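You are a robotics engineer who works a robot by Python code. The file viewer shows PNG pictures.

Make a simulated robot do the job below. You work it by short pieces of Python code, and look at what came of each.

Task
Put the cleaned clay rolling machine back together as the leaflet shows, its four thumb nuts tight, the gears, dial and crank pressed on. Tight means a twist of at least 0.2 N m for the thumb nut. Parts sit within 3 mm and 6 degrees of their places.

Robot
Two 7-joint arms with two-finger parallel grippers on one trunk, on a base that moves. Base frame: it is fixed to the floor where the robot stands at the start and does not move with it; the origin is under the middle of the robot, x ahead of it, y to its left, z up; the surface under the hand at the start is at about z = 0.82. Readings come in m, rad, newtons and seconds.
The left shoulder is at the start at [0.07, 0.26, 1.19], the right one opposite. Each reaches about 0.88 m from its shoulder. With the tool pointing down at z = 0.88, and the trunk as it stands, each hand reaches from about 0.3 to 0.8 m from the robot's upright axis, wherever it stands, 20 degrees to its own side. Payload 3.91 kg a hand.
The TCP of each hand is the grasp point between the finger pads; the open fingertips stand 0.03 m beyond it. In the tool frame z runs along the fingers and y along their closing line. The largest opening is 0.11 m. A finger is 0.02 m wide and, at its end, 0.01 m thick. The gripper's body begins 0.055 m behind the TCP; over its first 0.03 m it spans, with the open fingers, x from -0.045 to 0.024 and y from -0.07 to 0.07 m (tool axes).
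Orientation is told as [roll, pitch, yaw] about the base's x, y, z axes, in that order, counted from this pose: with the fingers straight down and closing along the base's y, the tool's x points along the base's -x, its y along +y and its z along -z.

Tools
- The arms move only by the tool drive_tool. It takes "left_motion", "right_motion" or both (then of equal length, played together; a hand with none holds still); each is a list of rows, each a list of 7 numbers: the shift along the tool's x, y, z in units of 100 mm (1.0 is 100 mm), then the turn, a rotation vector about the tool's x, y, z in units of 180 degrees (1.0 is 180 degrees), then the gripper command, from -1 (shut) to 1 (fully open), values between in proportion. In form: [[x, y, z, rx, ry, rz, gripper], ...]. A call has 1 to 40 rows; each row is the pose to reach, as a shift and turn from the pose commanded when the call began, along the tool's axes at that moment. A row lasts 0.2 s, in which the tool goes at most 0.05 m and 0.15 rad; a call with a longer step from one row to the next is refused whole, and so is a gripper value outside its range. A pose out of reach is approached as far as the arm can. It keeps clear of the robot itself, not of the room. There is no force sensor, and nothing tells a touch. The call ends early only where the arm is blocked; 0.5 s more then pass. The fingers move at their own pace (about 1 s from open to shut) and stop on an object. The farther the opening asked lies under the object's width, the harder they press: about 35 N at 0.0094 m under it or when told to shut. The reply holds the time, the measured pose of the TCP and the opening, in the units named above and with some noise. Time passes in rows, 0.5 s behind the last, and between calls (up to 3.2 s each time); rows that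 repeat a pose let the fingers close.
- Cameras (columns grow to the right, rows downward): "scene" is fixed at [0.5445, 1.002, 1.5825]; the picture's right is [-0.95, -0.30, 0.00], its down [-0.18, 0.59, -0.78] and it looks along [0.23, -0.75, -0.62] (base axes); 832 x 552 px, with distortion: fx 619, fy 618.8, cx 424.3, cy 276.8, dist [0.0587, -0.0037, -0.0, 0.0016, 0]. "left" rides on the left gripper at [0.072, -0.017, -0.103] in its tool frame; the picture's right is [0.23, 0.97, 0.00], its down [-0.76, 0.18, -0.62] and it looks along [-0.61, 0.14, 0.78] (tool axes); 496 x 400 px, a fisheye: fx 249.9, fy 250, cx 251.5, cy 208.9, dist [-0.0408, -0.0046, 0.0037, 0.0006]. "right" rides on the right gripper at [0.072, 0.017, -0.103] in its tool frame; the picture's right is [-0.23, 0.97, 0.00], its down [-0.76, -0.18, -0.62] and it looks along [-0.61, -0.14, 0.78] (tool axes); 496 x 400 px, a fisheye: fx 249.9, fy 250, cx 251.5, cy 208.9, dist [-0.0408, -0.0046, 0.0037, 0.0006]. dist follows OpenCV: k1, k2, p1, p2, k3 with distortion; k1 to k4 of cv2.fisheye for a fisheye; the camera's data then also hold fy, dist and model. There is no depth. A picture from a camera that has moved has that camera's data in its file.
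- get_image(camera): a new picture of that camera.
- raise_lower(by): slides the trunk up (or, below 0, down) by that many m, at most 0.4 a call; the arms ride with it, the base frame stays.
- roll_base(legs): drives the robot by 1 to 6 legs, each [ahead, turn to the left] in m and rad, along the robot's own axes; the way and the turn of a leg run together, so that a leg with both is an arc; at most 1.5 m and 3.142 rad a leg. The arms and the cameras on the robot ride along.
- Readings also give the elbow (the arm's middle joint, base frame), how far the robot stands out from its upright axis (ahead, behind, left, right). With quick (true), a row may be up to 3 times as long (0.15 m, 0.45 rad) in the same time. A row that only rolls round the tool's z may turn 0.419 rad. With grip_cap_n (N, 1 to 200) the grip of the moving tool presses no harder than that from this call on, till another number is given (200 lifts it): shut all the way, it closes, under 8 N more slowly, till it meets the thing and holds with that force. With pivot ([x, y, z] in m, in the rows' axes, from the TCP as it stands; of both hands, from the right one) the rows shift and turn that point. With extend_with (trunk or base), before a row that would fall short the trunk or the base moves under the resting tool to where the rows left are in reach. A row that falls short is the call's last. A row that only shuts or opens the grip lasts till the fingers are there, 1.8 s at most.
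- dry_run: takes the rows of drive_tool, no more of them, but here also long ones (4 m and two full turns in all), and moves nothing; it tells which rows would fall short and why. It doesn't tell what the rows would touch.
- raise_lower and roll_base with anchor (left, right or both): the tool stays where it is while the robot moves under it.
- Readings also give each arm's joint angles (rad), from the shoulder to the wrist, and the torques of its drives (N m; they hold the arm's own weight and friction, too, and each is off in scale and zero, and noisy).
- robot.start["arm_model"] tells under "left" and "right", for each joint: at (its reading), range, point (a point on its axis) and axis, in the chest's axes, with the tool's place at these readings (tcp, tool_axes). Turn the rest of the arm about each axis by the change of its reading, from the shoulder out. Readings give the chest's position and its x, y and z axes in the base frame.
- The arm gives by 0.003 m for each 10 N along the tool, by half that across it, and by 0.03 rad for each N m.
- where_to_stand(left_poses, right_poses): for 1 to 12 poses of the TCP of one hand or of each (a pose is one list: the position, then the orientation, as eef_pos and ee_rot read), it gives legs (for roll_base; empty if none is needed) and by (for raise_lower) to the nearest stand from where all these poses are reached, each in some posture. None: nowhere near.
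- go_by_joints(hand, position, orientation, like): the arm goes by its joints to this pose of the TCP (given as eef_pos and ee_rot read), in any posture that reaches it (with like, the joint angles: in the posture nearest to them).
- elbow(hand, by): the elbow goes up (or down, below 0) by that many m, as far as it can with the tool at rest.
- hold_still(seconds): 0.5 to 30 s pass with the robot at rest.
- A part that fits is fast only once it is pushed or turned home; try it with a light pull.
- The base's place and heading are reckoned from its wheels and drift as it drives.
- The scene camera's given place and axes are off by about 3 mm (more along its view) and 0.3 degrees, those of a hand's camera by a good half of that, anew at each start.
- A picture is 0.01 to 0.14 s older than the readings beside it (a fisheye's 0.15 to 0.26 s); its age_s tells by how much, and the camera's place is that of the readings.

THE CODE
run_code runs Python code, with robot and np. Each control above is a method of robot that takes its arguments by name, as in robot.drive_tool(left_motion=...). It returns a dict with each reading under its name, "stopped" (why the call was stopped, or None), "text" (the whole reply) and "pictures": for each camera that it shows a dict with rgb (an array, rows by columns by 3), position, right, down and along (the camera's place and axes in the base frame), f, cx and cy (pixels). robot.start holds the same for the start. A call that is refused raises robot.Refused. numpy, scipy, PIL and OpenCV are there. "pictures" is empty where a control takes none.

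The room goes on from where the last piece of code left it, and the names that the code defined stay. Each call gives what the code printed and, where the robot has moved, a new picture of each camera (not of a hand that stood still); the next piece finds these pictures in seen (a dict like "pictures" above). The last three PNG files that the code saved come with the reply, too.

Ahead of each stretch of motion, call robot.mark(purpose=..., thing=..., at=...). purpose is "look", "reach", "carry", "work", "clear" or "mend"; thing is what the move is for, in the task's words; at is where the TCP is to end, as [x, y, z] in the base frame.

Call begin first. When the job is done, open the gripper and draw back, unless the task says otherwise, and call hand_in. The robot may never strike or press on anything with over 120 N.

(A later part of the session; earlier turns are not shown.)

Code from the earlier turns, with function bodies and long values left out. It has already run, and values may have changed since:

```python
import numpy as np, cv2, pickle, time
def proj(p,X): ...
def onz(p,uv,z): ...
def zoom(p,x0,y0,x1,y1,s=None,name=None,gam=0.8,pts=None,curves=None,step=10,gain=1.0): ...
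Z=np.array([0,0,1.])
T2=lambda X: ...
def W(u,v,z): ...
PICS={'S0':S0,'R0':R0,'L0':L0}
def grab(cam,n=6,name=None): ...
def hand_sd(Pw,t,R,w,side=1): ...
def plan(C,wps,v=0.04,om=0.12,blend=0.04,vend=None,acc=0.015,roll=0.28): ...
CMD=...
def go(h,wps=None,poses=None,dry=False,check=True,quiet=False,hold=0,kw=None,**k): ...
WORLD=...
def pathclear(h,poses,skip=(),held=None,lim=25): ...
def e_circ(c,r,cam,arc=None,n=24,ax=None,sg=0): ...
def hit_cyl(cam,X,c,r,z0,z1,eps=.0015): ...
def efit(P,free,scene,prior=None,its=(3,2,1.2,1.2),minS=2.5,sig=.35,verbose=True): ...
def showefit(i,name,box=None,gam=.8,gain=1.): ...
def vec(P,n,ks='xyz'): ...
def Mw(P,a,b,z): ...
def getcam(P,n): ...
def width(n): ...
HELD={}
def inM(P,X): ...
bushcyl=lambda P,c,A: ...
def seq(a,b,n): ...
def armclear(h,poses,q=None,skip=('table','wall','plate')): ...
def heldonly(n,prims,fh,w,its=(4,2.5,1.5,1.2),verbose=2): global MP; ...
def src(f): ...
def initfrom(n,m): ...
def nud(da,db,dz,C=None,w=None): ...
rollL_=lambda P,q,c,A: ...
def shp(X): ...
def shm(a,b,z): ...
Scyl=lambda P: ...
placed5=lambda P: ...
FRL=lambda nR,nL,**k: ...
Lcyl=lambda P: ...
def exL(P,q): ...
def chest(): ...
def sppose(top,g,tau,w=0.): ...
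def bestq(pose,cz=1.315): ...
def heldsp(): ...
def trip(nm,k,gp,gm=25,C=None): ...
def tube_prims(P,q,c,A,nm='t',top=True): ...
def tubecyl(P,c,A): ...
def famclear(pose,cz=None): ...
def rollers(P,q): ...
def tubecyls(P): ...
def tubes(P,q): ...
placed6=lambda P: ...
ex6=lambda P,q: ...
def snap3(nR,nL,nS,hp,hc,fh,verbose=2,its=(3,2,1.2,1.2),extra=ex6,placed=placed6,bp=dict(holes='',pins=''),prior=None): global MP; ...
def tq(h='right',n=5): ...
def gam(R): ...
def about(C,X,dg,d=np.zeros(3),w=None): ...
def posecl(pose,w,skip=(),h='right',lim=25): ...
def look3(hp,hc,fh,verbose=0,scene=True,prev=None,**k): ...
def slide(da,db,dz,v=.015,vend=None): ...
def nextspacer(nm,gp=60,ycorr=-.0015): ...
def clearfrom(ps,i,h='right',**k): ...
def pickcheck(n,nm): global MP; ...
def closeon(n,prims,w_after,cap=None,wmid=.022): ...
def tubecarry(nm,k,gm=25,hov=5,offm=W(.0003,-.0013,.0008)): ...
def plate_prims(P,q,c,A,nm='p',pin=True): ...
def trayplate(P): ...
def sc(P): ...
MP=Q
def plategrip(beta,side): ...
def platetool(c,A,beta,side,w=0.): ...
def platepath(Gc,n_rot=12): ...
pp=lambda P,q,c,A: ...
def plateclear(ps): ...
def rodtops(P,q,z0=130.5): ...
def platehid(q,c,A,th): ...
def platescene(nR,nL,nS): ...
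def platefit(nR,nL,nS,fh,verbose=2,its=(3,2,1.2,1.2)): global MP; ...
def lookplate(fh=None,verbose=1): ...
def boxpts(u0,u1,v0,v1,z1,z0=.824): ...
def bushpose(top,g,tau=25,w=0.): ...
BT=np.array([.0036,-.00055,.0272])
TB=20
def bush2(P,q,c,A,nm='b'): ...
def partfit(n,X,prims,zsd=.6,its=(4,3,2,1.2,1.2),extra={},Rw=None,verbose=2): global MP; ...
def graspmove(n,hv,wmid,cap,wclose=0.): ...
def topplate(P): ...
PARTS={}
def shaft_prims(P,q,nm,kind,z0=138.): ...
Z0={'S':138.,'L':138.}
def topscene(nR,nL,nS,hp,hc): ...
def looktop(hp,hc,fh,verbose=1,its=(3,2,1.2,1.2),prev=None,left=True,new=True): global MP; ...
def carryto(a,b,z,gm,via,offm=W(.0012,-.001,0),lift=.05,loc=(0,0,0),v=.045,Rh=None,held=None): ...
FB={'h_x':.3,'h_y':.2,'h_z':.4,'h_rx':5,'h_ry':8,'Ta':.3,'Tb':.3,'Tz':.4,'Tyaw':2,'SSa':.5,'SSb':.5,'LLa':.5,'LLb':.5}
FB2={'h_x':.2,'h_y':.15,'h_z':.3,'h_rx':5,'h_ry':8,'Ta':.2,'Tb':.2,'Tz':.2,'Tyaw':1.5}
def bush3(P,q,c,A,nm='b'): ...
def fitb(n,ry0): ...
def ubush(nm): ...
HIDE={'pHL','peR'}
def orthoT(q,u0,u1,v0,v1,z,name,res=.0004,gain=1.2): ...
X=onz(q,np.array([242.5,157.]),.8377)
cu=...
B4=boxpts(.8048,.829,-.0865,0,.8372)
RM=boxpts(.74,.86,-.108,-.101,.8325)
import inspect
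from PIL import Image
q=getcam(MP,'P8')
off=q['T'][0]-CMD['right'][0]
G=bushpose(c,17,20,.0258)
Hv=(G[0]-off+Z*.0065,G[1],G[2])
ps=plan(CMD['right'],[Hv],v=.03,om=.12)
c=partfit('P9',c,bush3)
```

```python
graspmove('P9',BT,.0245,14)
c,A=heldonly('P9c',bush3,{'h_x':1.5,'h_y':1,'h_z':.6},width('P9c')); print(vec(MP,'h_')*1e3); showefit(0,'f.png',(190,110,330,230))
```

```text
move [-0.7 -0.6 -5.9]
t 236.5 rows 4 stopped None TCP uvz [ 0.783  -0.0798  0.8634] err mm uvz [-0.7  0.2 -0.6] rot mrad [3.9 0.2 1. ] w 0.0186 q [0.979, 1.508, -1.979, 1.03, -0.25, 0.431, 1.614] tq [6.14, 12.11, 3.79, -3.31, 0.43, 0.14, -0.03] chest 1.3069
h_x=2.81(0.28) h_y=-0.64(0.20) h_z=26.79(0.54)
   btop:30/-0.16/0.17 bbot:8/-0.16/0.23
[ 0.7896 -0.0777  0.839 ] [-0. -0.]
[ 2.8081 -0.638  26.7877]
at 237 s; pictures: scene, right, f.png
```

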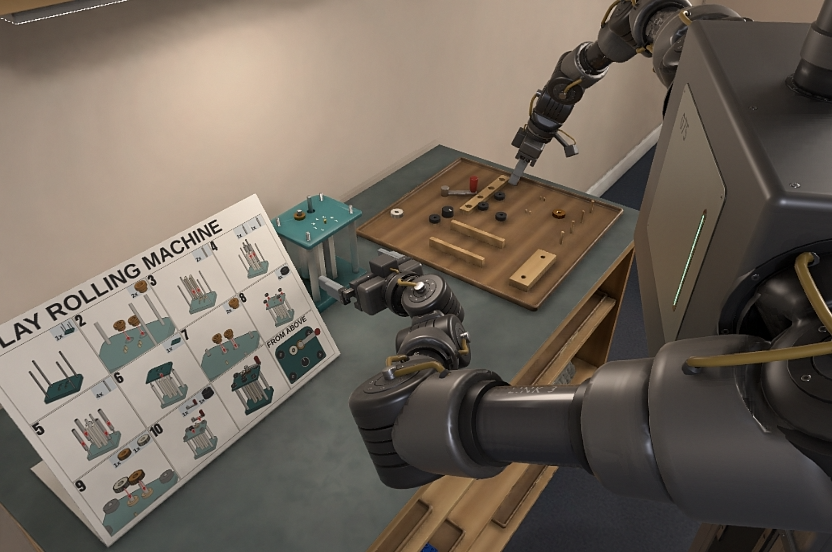

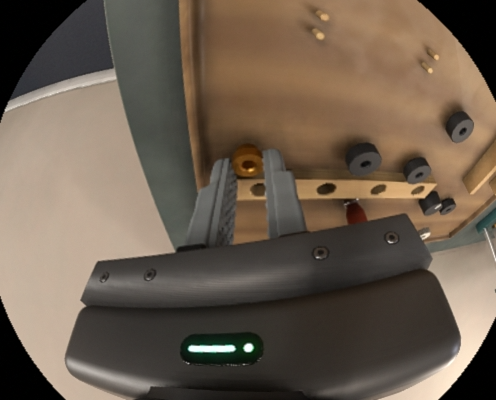

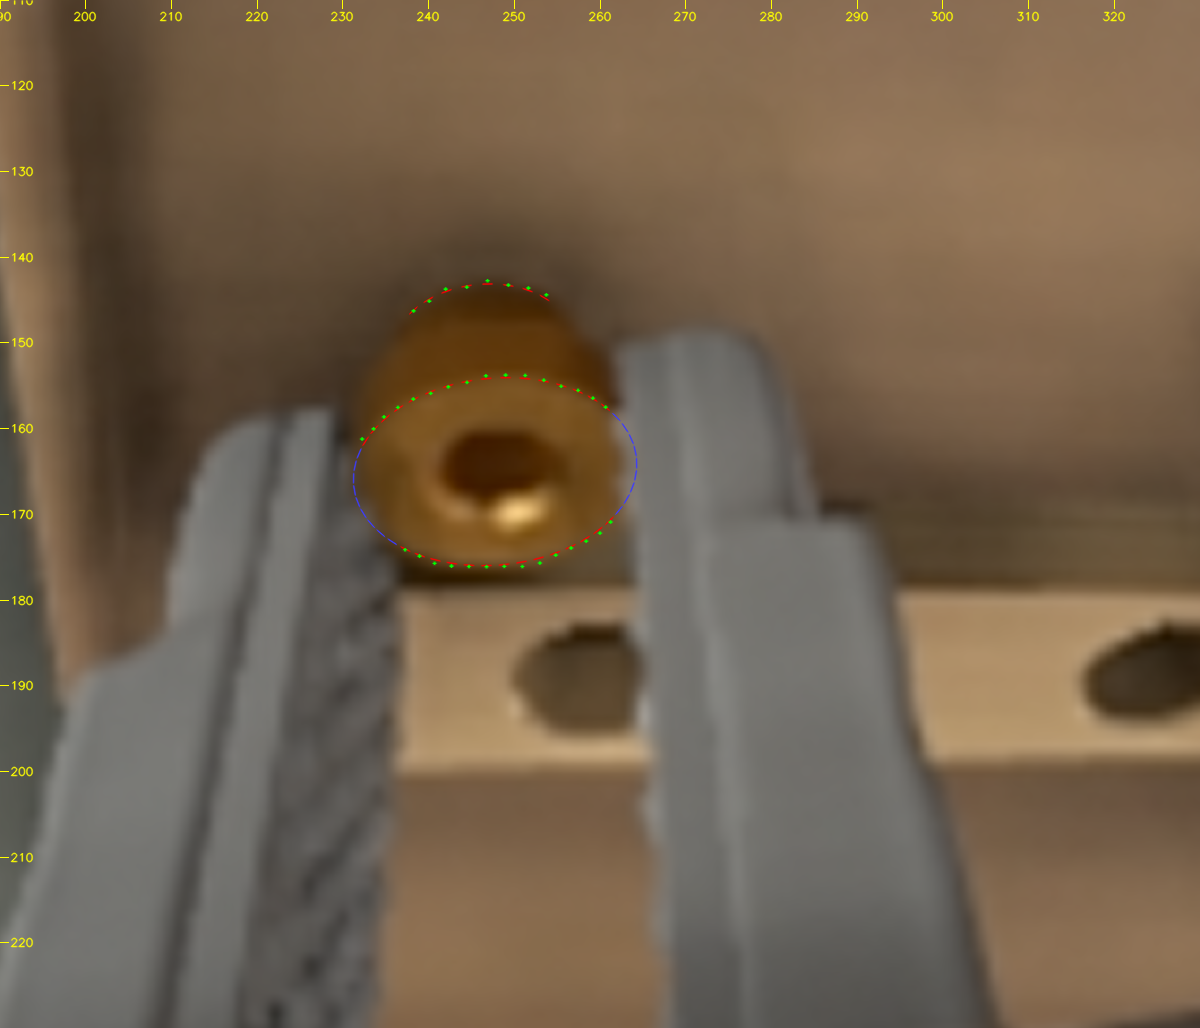

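```python
hv=vec(MP,'h_'); ax=HELD['R'][:,2]
held=(hv-ax*.002,hv-ax*.006,.010)
ps=carryto(24.9,-13.9,184.5,90,via=[((-60,-260,8),.55),((-5,-50,9),1.),((0,0,7),1.)],held=held)
famclear(ps[-1]); print(T2(ps[-1][0]))
```

```text
18 {'table': (4.6, 'held', 0), 'bar4': (1.0, 'held', 0), 'rimR': (12.9, 'finger', 0), 'rL': (0.8, 'held', 17)} {'shelf': (15.9, 1, 14), 'qend': [1.56, 0.71, -1.57, 0.97, -1.33, 0.27, 0.73], 'ikerr': np.float64(0.0001)}
[ 1.94  0.63 -2.57  1.23 -0.52  0.66  1.29] 42 6 [0.877 0.38  1.289]
[ 1.91  0.65 -2.48  1.22 -0.61  0.64  1.23] 41 6 [0.879 0.382 1.29 ]
[ 1.67  0.72 -1.85  1.07 -1.15  0.42  0.86] 28 1 [0.899 0.383 1.3  ]
[ 1.56  0.72 -1.57  0.98 -1.33  0.27  0.74] 24 1 [0.909 0.377 1.302]
[ 1.47  0.7  -1.33  0.91 -1.46  0.12  0.64] 22 1 [0.917 0.369 1.301]
[ 1.47  0.7  -1.31  0.91 -1.47  0.11  0.64] 22 1 [0.917 0.368 1.301]
[ 1.47  0.7  -1.31  0.91 -1.47  0.11  0.64] 22 1 [0.917 0.368 1.301]
[0.9227 0.4545 1.0482]
at 237 s; pictures: none, as the robot has not moved
```

```python
ps=carryto(24.9,-13.9,184.5,90,via=[((-60,-260,0),.55),((-5,-60,5),1.),((0,-12,3),1.)],held=held)
robot.mark(purpose='carry',thing='upper bush',at=(ps[-1][0]-Z*.04).round(4).tolist())
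go('right',poses=ps,hold=2)
print(FB,FB2,Z0,HIDE)
c,A=looktop(bush2,bushcyl,{'h_x':.5,'h_y':.3,'h_z':.5},prev='R62'); showefit(0,'f.png',(170,80,350,240)); showefit(1,'g.png')
```

```text
18 {'table': (4.6, 'held', 0), 'bar4': (1.0, 'held', 0), 'rimR': (12.9, 'finger', 0), 'FR': (24.4, 'held', 14), 'rL': (0.8, 'held', 17)} {'shelf': (19.8, 1, 14), 'qend': [1.57, 0.72, -1.58, 0.97, -1.33, 0.28, 0.73], 'ikerr': np.float64(0.0001)}
t 240.8 rows 20 stopped None TCP uvz [0.9223 0.4563 1.0481] err mm uvz [-0.4  1.8 -0.1] rot mrad [ 2.  -1.  -3.4] w 0.0186 q [1.597, 0.724, -1.66, 1.014, -1.276, 0.316, 0.778] tq [24.37, -0.7, 7.02, 0.18, 0.12, 0.43, -0.04] chest 1.3064
{'h_x': 0.3, 'h_y': 0.2, 'h_z': 0.4, 'h_rx': 5, 'h_ry': 8, 'Ta': 0.3, 'Tb': 0.3, 'Tz': 0.4, 'Tyaw': 2, 'SSa': 0.5, 'SSb': 0.5, 'LLa': 0.5, 'LLb': 0.5} {'h_x': 0.2, 'h_y': 0.15, 'h_z': 0.3, 'h_rx': 5, 'h_ry': 8, 'Ta': 0.2, 'Tb': 0.2, 'Tz': 0.2, 'Tyaw': 1.5} {'S': 143.0, 'L': 138.0} {'pHL', 'peR'}
h_x=2.98(0.17) h_y=-0.55(0.17) h_z=26.48(0.30) R67.x=0.74(0.12) R67.rx=0.22(1.14) R67.y=-2.37(0.15) R67.ry=-0.30(1.10) R67.z=-0.94(0.16) R67.rz=0.03(1.24) sdx=0.25(0.07) sdy=0.31(0.10) L67.x=-0.10(0.26) L67.rx=-0.09(1.09) L67.y=-1.02(0.18) L67.ry=1.15(1.48) L67.z=-0.74(0.23) L67.rz=0.19(1.38)
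held at [ 24.24 -13.09 183.99] tilt [-1.6 -2.3]
R67 [ 0.57  0.03 -0.76] [ 2.3 -1.6 -3.7] reading [-0.4  1.8 -0.1] prior [-0.9  2.   0.2]
at 241 s; pictures: scene, right, f.png, g.png
```

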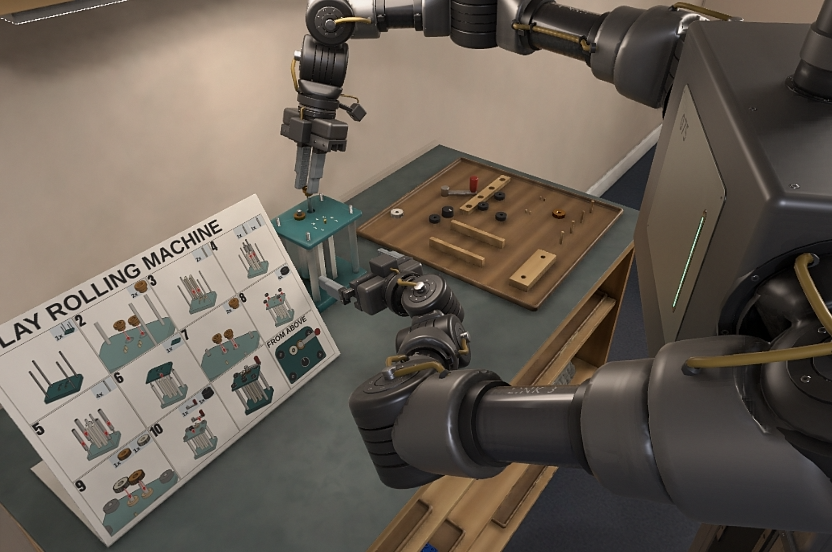

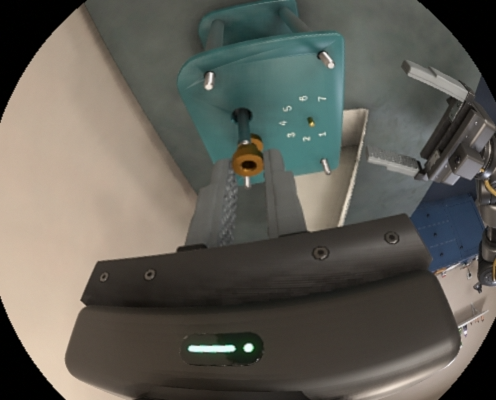

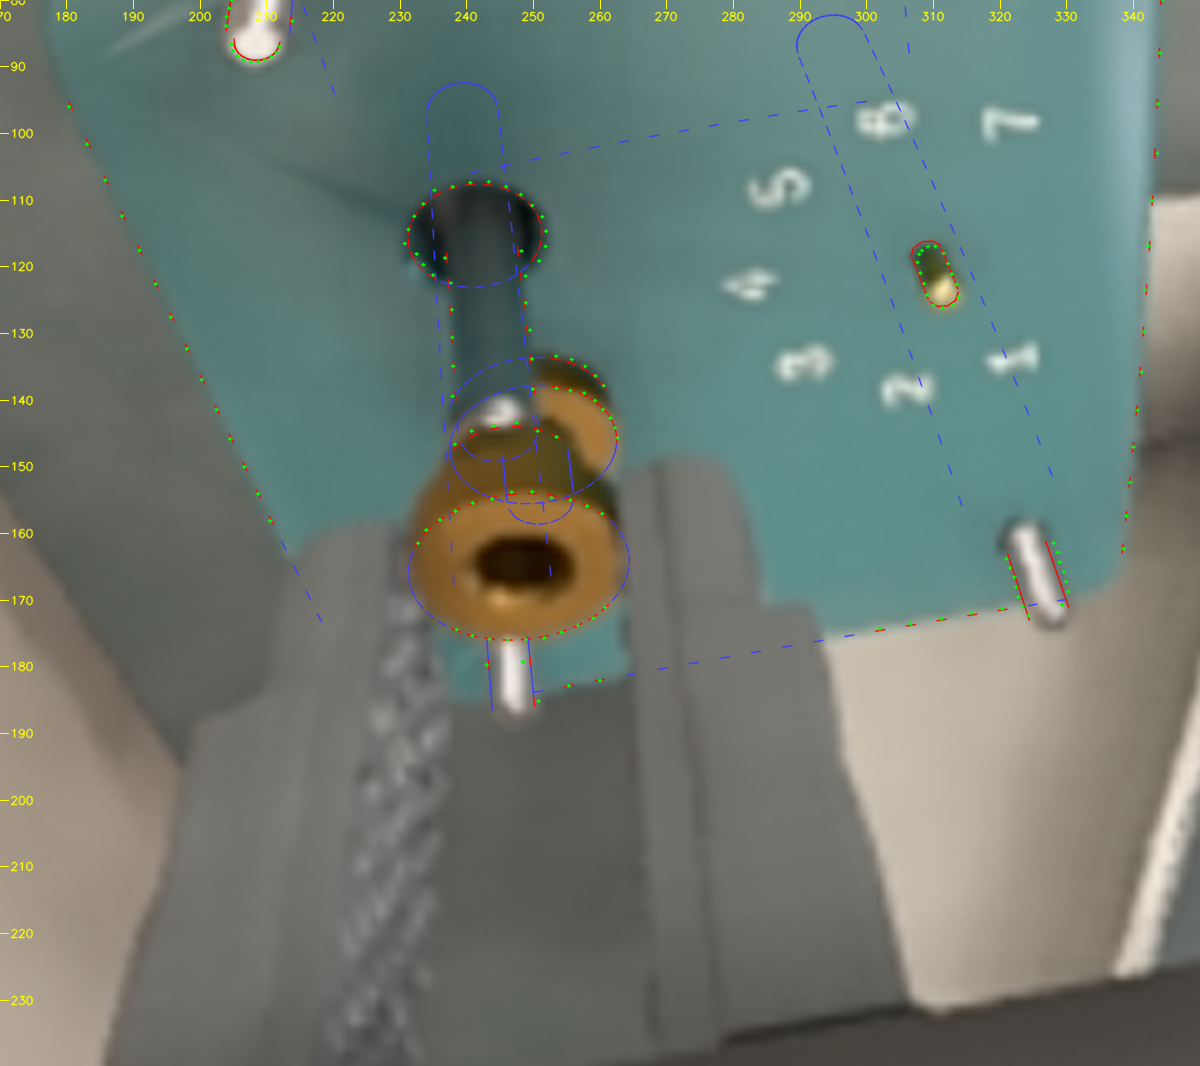

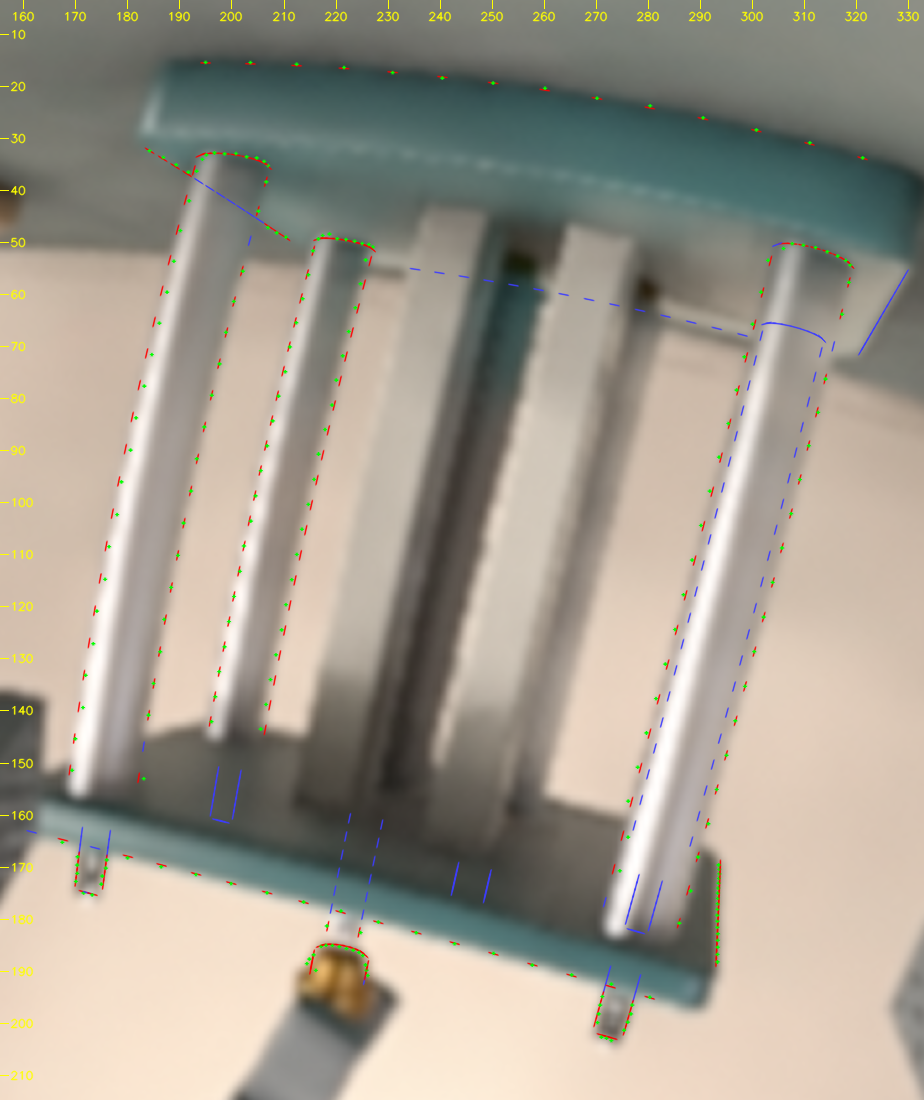

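```python
FS={'h_x':.2,'h_y':.15,'h_z':.3,'LLa':.3,'LLb':.3}
c,A=looktop(bush2,bushcyl,FS,new=False)
def tipL(): return np.array([MP['LLa']+MP['LLta']*.042,MP['LLb']+MP['LLtb']*.042])
print(tipL()); d=tipL()-inM(MP,c)[:2]; print(d)
go('right',poses=seq(CMD['right'],nud(d[0],d[1],-2.6),2),hold=2)
c,A=looktop(bush2,bushcyl,FS); print(tipL()); showefit(0,'f.png',(190,90,320,200))
```

```text
h_x=3.01(0.12) h_y=-0.54(0.12) h_z=26.40(0.21) LLa=24.85(0.15) LLb=-13.68(0.25) R67.x=0.74(0.12) R67.rx=0.20(1.15) R67.y=-2.36(0.15) R67.ry=-0.31(1.11) R67.z=-0.95(0.16) R67.rz=0.07(1.24) sdx=0.26(0.07) sdy=0.31(0.10) L67.x=-0.10(0.26) L67.rx=-0.11(1.09) L67.y=-1.02(0.18) L67.ry=1.13(1.47) L67.z=-0.75(0.23) L67.rz=0.20(1.38)
held at [ 24.22 -13.15 184.04] tilt [-1.6 -2.3]
R67 [ 0.57  0.04 -0.77] [ 2.3 -1.7 -3.6] reading [-0.4  1.8 -0.1] prior [-0.9  2.   0.2]
[ 24.8403 -13.8183]
[ 0.6196 -0.673 ]
t 242.0 rows 4 stopped None TCP uvz [0.9232 0.4554 1.0472] err mm uvz [-0.1  1.6  1.6] rot mrad [ 2.  -1.  -1.4] w 0.0186 q [1.593, 0.721, -1.663, 1.002, -1.272, 0.321, 0.771] tq [23.76, -1.07, 6.57, 0.03, 0.31, 0.43, -0.03] chest 1.3064
h_x=3.03(0.12) h_y=-0.51(0.12) h_z=26.39(0.21) LLa=24.79(0.16) LLb=-13.53(0.25) R68.x=0.23(0.12) R68.rx=0.25(1.13) R68.y=-2.04(0.15) R68.ry=-0.12(1.14) R68.z=-0.85(0.16) R68.rz=0.28(1.22) sdx=0.31(0.07) sdy=0.28(0.10) L68.x=-0.20(0.26) L68.rx=-0.46(1.10) L68.y=-0.97(0.19) L68.ry=0.51(1.49) L68.z=-0.78(0.23) L68.rz=0.06(1.39)
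held at [ 24.86 -14.54 182.25] tilt [-0.5 -2.9]
R68 [ 0.64 -0.68  0.03] [ 2.9 -0.5 -3. ] reading [-0.1  1.6  1.6] prior [-0.2  1.2  0.9]
[ 24.7783 -13.6635]
at 242 s; pictures: scene, f.png
```

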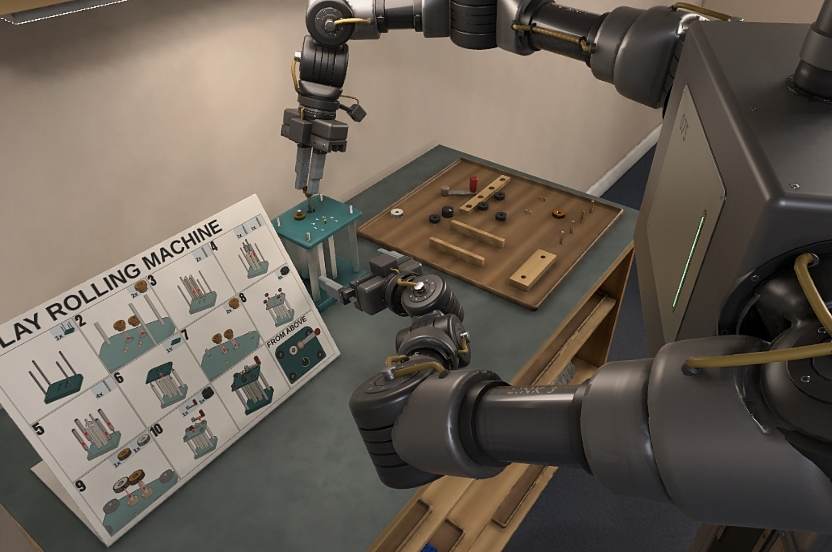

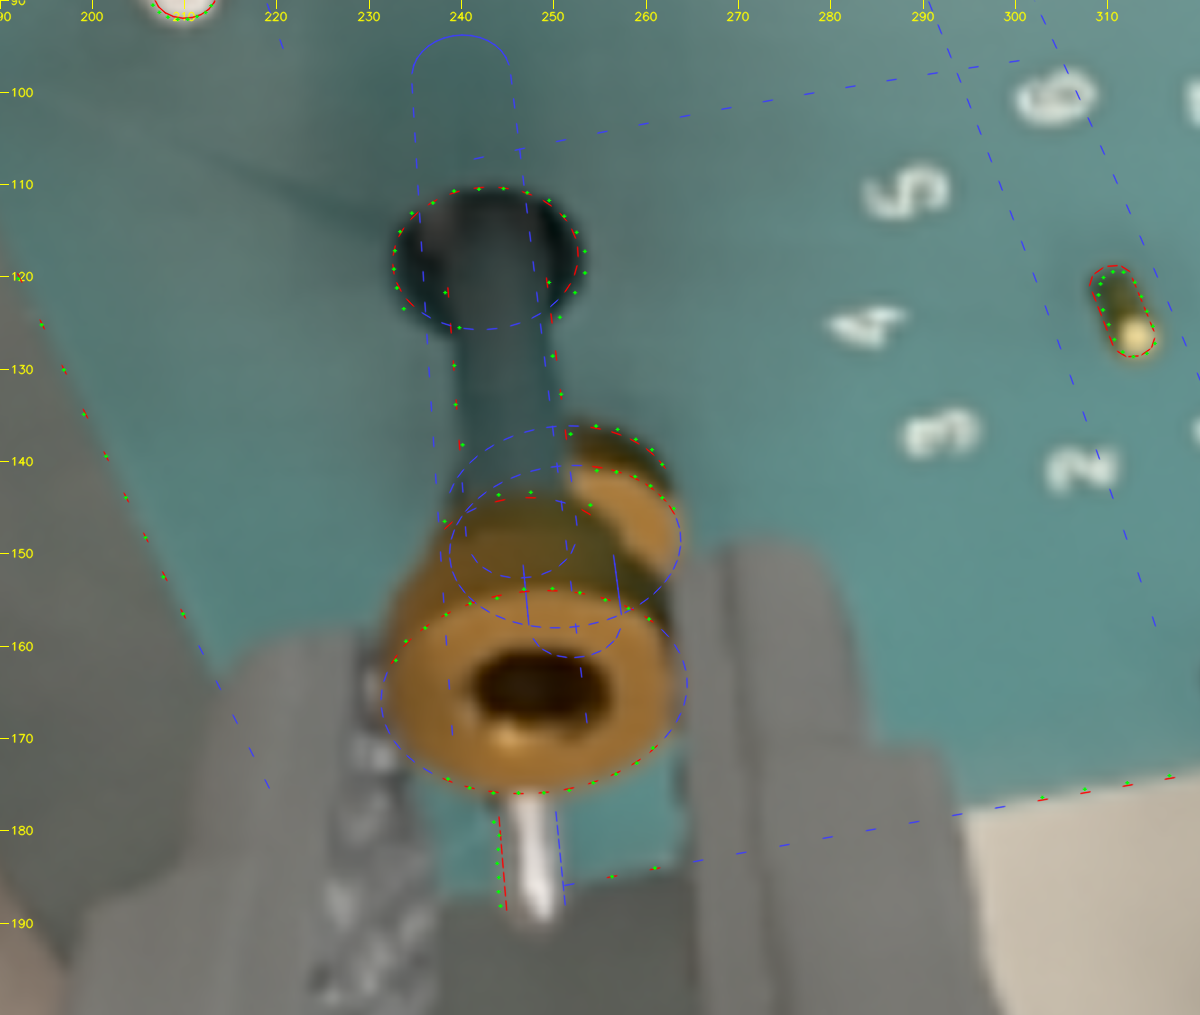

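```python
C=CMD['right']; ps=[nud(0,.6,-1.5),nud(0,.7,-4),nud(0,.7,-7),nud(0,.7,-10)]
go('right',poses=ps,hold=2)
FS2=dict(FS,h_rx=5,h_ry=8)
c,A=looktop(bush2,bushcyl,FS2); print(tipL()); showefit(0,'f.png',(190,90,320,200))
```

```text
t 243.3 rows 6 stopped None TCP uvz [0.9226 0.4546 1.0369] err mm uvz [-0.8  0.1  1.3] rot mrad [-0.  -1.  -1.4] w 0.0186 q [1.576, 0.717, -1.663, 0.997, -1.257, 0.316, 0.768] tq [24.01, -0.43, 6.78, 0.41, 0.26, 0.43, -0.07] chest 1.3064
h_x=3.04(0.13) h_y=-0.50(0.12) h_z=26.45(0.24) LLa=24.74(0.17) LLb=-13.47(0.27) h_rx=0.11(4.91) h_ry=0.47(6.92) R69.x=0.89(0.11) R69.rx=0.66(1.16) R69.y=-2.31(0.15) R69.ry=-0.67(1.10) R69.z=-0.99(0.16) R69.rz=-0.14(1.15) sdx=0.24(0.07) sdy=0.33(0.10) L69.x=-0.06(0.26) L69.rx=-0.44(1.15) L69.y=-1.06(0.19) L69.ry=0.67(1.53) L69.z=-0.86(0.23) L69.rz=0.70(1.41)
held at [ 25.14 -13.94 172.1 ] tilt [-1.  -1.5]
R69 [ 0.9  -0.78 -0.05] [ 1.9 -1.1 -3.3] reading [-0.8  0.1  1.3] prior [-0.7  1.1  0.9]
[ 24.7304 -13.6093]
at 243 s; pictures: scene, right, f.png
```

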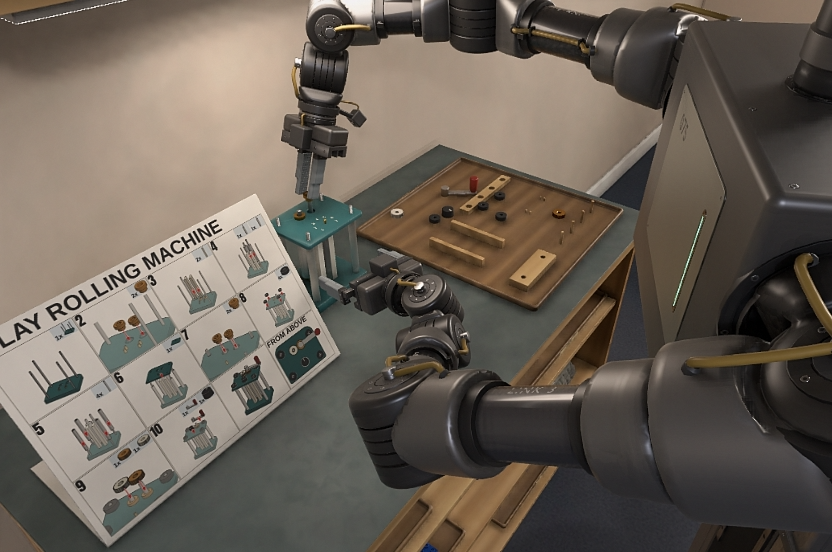

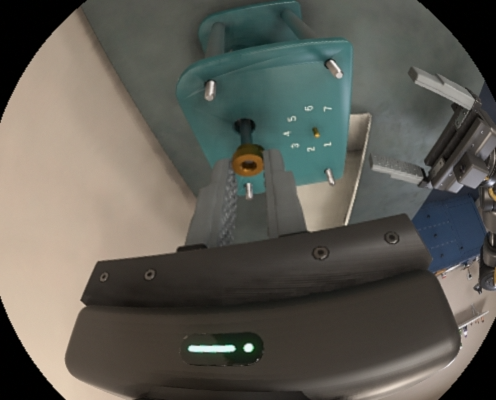

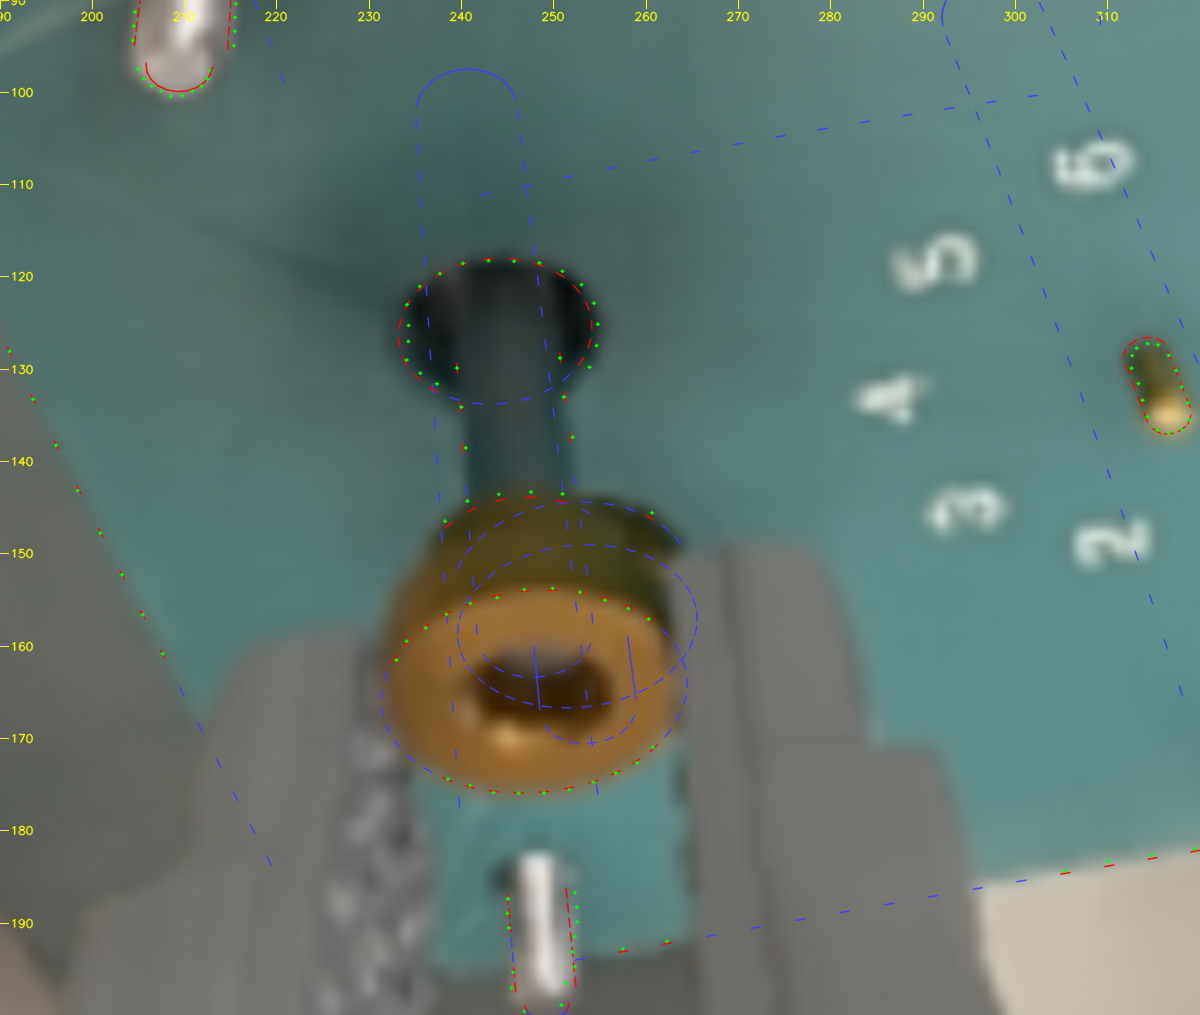

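```python
C=CMD['right']; ps=plan(C,[nud(0,-.2,-22.3)],v=.012,acc=.005); print(len(ps),pathclear('right',ps))
go('right',poses=ps,hold=2)
c,A=looktop(bush2,bushcyl,FS2); print(tipL()); showefit(0,'f.png',(190,100,320,210))
def holefit(ns):
    global MP
    MP.update(HRa=25.2,HRb=-14.3,HRr=7.28)
    def sc(P):
        out=[]
        for n in ns:
            q=getcam(P,n); cH=Mw(P,P['HRa'],P['HRb'],P['Tz']); cS=Mw(P,P['LLa'],P['LLb'],170)
            out.append((q,{'h':e_circ(cH,P['HRr']*1e-3,q['position'],[50,310],48)},lambda nm,X,q=q,cS=cS:hit_cyl(q['position'],X,cS,.005,cS[2]-.04,cS[2])))
        return out
    MP=efit(MP,{'HRa':1,'HRb':1,'HRr':.3},sc,its=(2,1.5,1.2),verbose=2)
holefit(['R67','R68','R69']); showefit(2,'g.png',(220,105,270,145))
```

```text
4 {'rS': (9.9, 'finger', 3), 'rL': (-4.9, 'finger', 3), 'top': (8.1, 'finger', 3), 'U1': (11.1, 'finger', 3), 'scrR': (17.3, 'finger', 3)}
t 244.9 rows 6 stopped None TCP uvz [0.9223 0.4537 1.0139] err mm uvz [-1.  -0.7  0.6] rot mrad [ 2.  -1.  -1.4] w 0.0186 q [1.538, 0.716, -1.689, 0.993, -1.196, 0.319, 0.771] tq [23.6, -0.52, 6.38, -0.11, 0.33, 0.42, -0.08] chest 1.3103
h_x=3.03(0.14) h_y=-0.51(0.13) h_z=26.43(0.25) LLa=24.64(0.16) LLb=-13.53(0.25) h_rx=0.29(4.94) h_ry=0.22(7.64) R70.x=0.79(0.09) R70.rx=0.87(1.04) R70.y=-1.44(0.13) R70.ry=-0.65(1.06) R70.z=-0.35(0.13) R70.rz=-0.12(1.10) sdx=0.31(0.08) sdy=0.30(0.10) L70.x=-0.19(0.27) L70.rx=-0.42(1.13) L70.y=-0.98(0.19) L70.ry=0.51(1.52) L70.z=-0.76(0.23) L70.rz=0.26(1.40)
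held at [ 24.39 -14.35 150.44] tilt [-0.8 -3.1]
R70 [ 0.14 -1.01  0.56] [ 3.4 -1.1 -3.1] reading [-1.  -0.7  0.6] prior [-1.1  0.1  0.9]
[ 24.6304 -13.6656]
HRa=25.16(0.08) HRb=-14.54(0.13) HRr=7.58(0.08)
   h:33/-0.10/0.18
   h:33/-0.05/0.16
   h:33/0.03/0.19
at 245 s; pictures: scene, right, f.png, g.png
```

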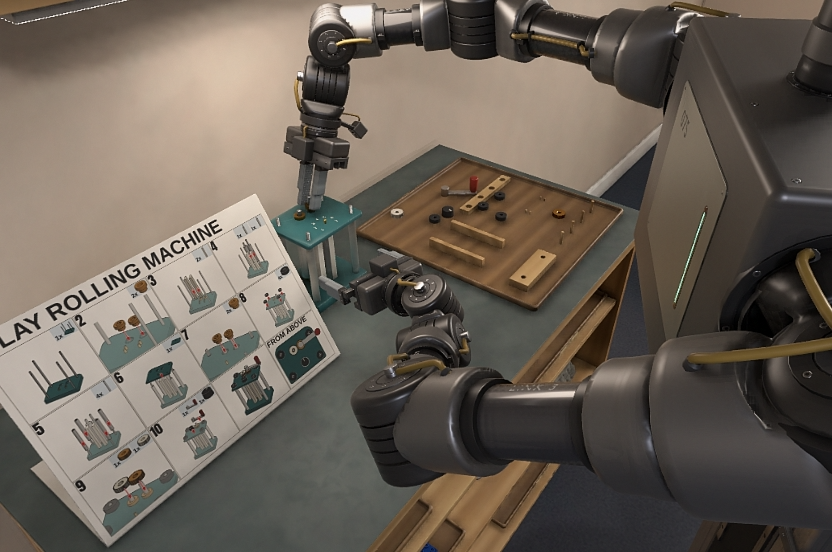

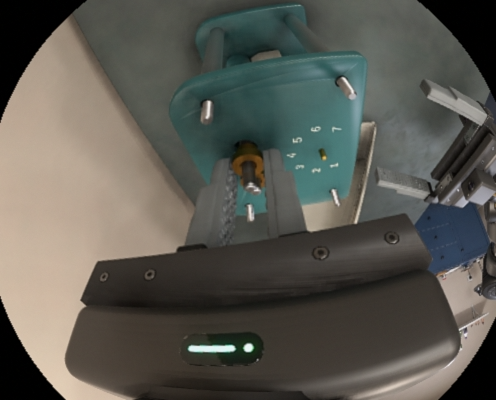

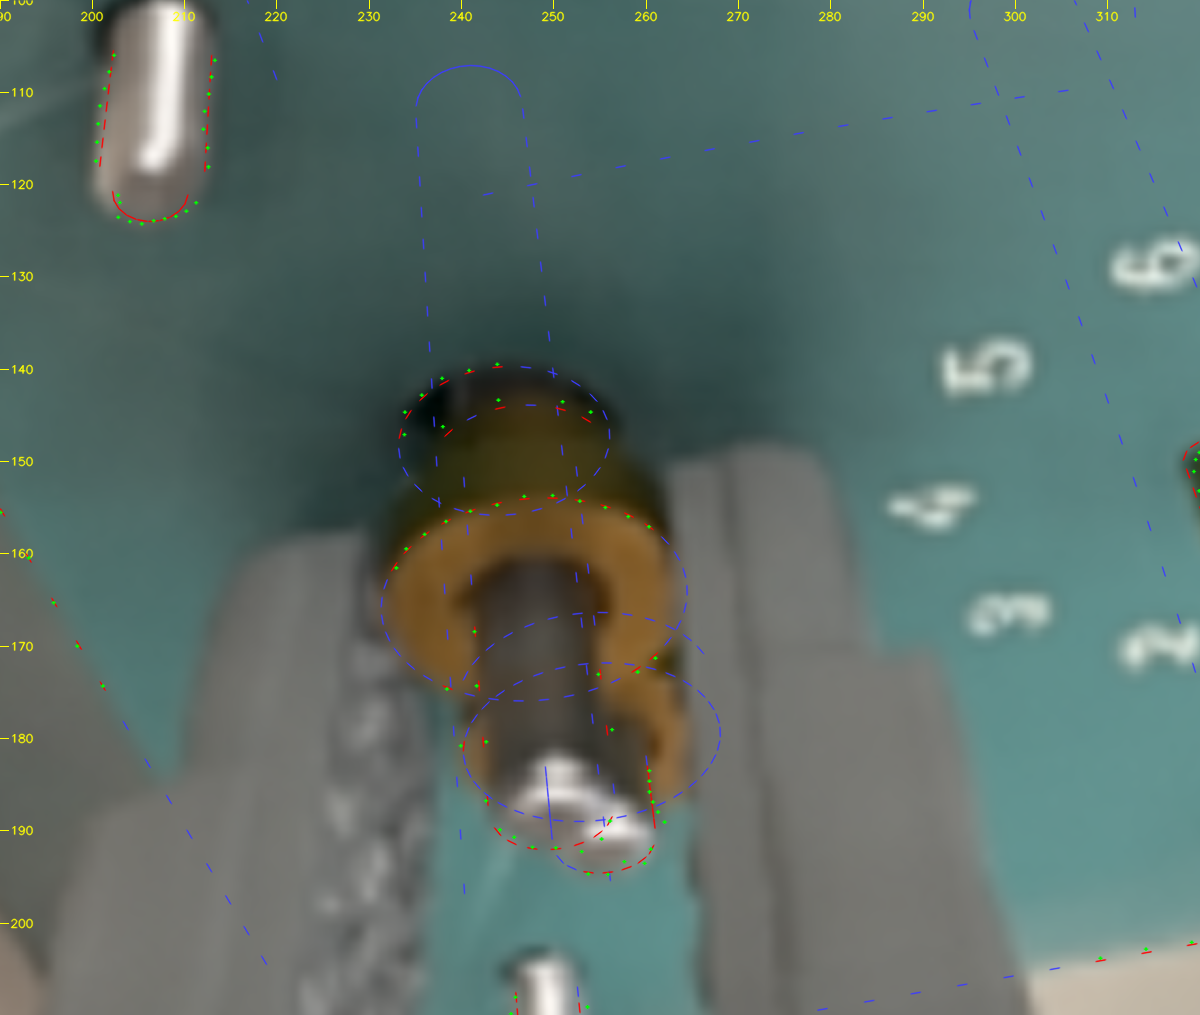

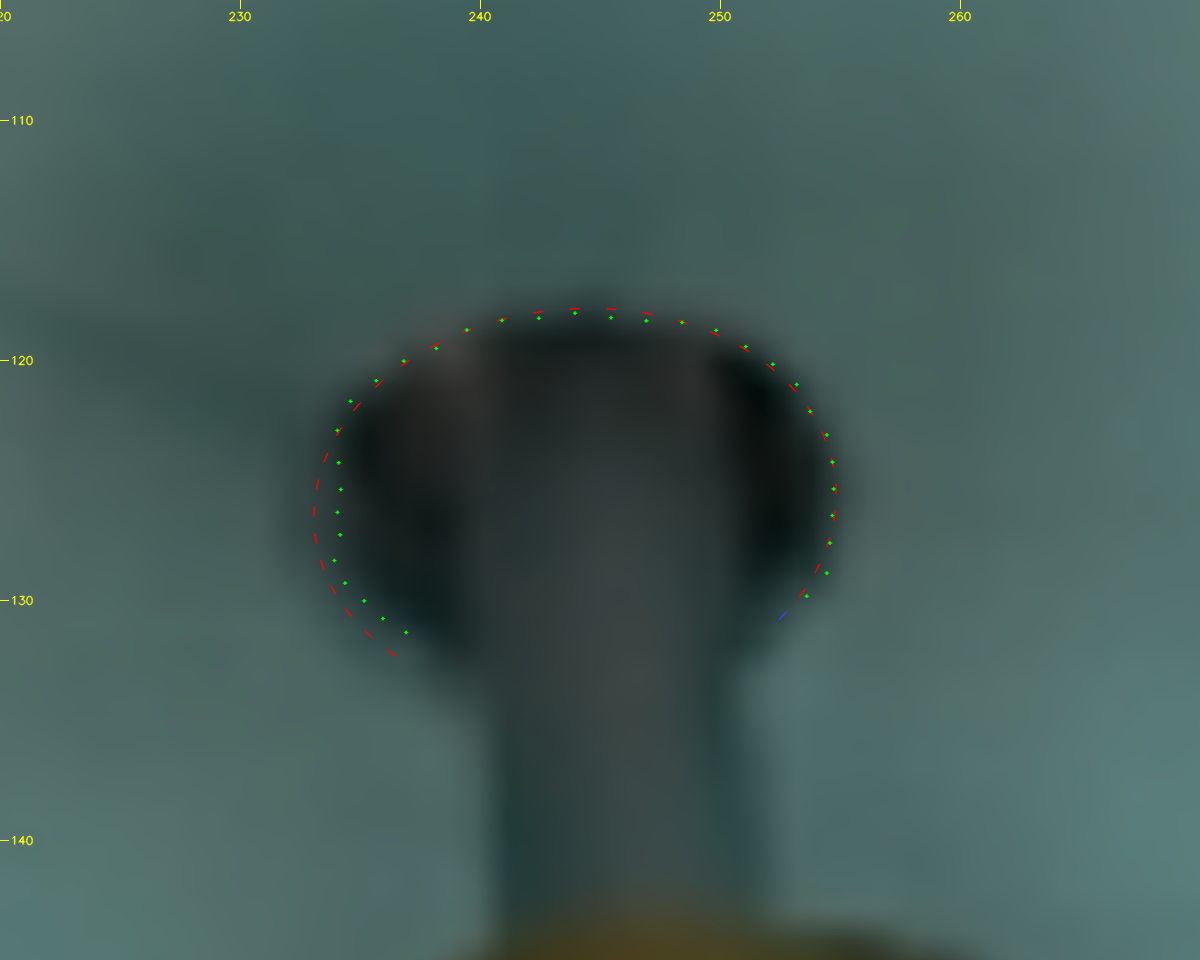

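```python
ps=[nud(.9,0,-.8),nud(.9,0,-1.6),nud(.9,0,-3.2),nud(.9,0,-5)]
go('right',poses=ps,hold=2)
c,A=looktop(bush2,bushcyl,FS2); print(tipL()); showefit(0,'f.png',(190,100,320,210))
```

```text
t 246.2 rows 6 stopped None TCP uvz [0.924  0.455  1.0069] err mm uvz [-0.2  0.7 -1.4] rot mrad [-0.  -1.  -1.4] w 0.0186 q [1.527, 0.705, -1.695, 0.972, -1.187, 0.325, 0.761] tq [24.42, 0.08, 6.75, 0.09, 0.45, 0.37, -0.05] chest 1.3103
h_x=3.03(0.14) h_y=-0.51(0.13) h_z=26.40(0.25) LLa=24.86(0.20) LLb=-13.61(0.24) h_rx=0.35(4.93) h_ry=-0.85(7.62) R71.x=0.67(0.08) R71.rx=1.61(1.03) R71.y=-2.26(0.13) R71.ry=0.40(1.02) R71.z=-0.99(0.13) R71.rz=-0.96(1.12) sdx=0.24(0.07) sdy=0.34(0.10) L71.x=0.02(0.26) L71.rx=-0.33(1.11) L71.y=-1.09(0.19) L71.ry=0.63(1.52) L71.z=-0.82(0.23) L71.rz=-0.21(1.41)
held at [ 25.89 -14.2  143.33] tilt [ 0.2 -3.1]
R71 [ 0.77 -0.84 -1.57] [ 2.3 -0.2 -3.5] reading [-0.2  0.7 -1.4] prior [-0.6  1.1 -0.6]
[ 24.8465 -13.7459]
at 246 s; pictures: scene, right, f.png
```

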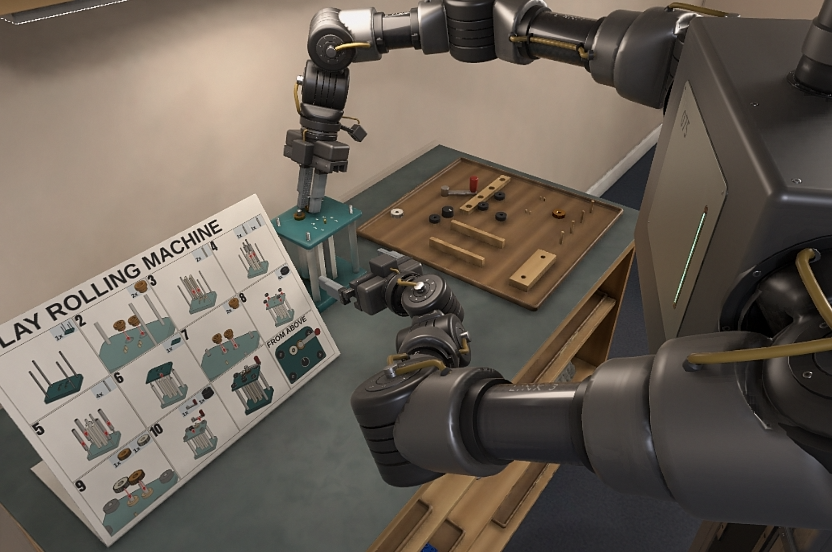

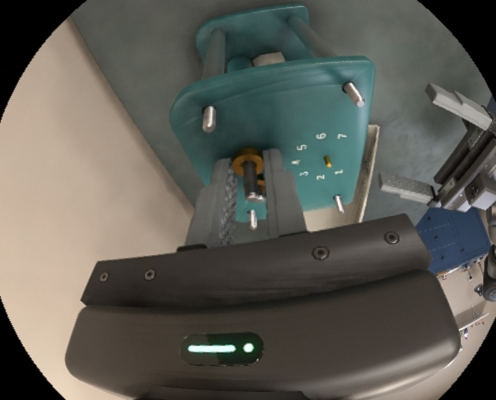

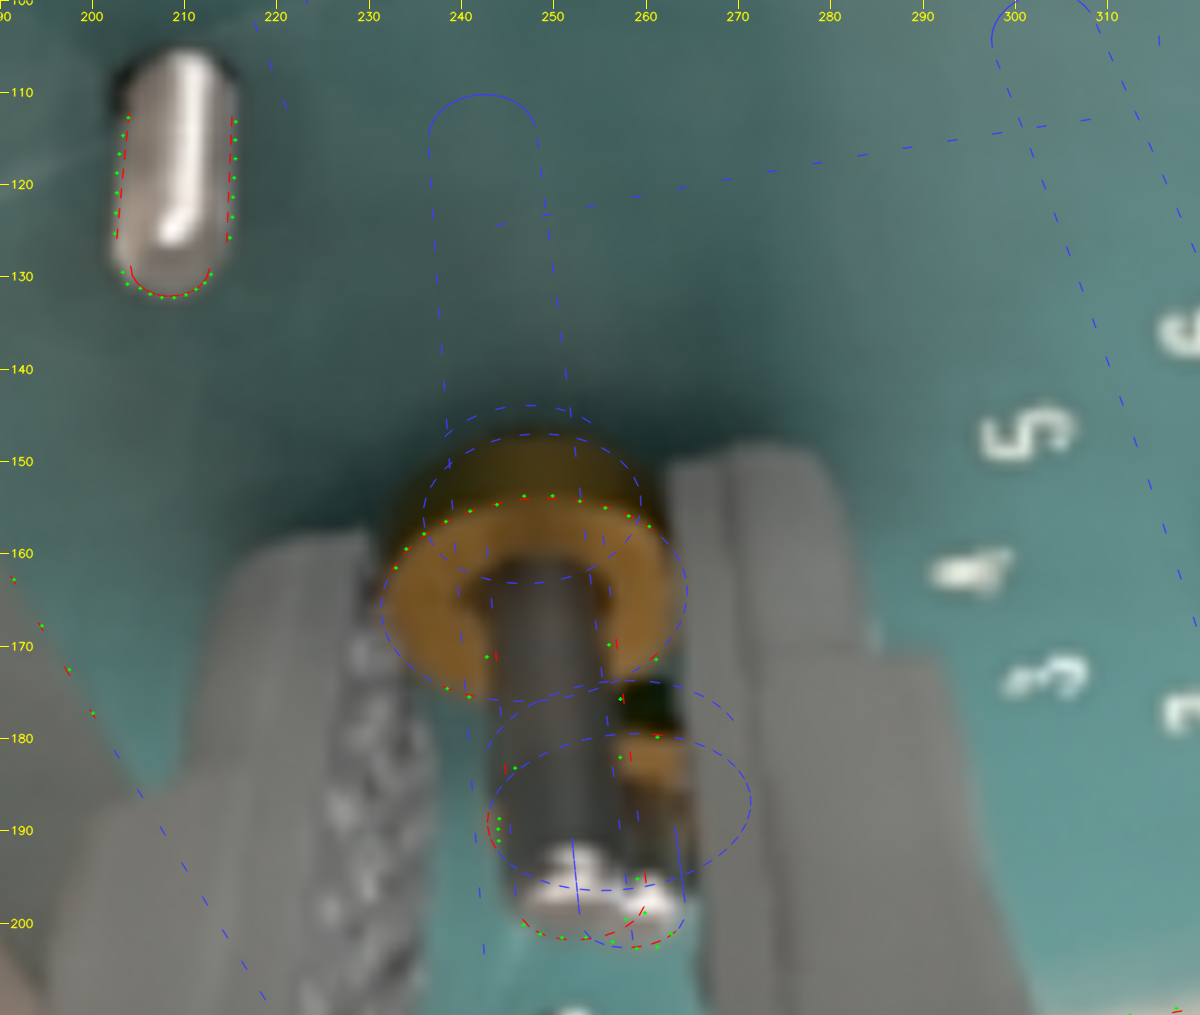

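```python
robot.mark(purpose='clear',thing='upper bush',at=(CMD['right'][0]+Z*.002).round(4).tolist())
go('right',poses=[nud(-.3,0,0,w=.028),nud(-.3,0,1.5,w=.028)],hold=1)
MP.update(U2a=25.3,U2b=-14.4,U2z=140.6); PARTS['U2']=ubush('U2'); Z0['L']=143.; HIDE|={'pHR'}
looktop(None,None,{'U2a':.6,'U2b':.6,'U2z':1.5,'LLa':.5,'LLb':.5}); showefit(0,'f.png',(190,100,320,210))
```

```text
t 247.2 rows 3 stopped None TCP uvz [0.9238 0.4547 1.0098] err mm uvz [-0.2  0.4  0. ] rot mrad [ 2.  -1.  -3.4] w 0.0279 q [1.531, 0.71, -1.693, 0.979, -1.19, 0.323, 0.764] tq [24.26, -0.13, 6.48, -0.28, 0.1, 0.49, -0.09] chest 1.3103
U2a=25.31(0.12) U2b=-14.14(0.35) U2z=141.18(0.35) LLa=24.93(0.15) LLb=-13.83(0.32) R72.x=0.35(0.08) R72.rx=0.31(0.99) R72.y=-1.47(0.12) R72.ry=-0.06(1.01) R72.z=-1.96(0.12) R72.rz=-0.01(1.05) sdx=0.31(0.08) sdy=0.34(0.10) L72.x=0.03(0.27) L72.rx=-0.32(1.13) L72.y=-1.05(0.19) L72.ry=0.72(1.53) L72.z=-0.91(0.23) L72.rz=0.32(1.42)
R72 [ 0.76 -0.72 -2.1 ] [ 3.1 -0.3 -3.5] reading [-0.2  0.4  0. ] prior [-0.   0.6 -0.1]
at 247 s; pictures: scene, right, f.png
```

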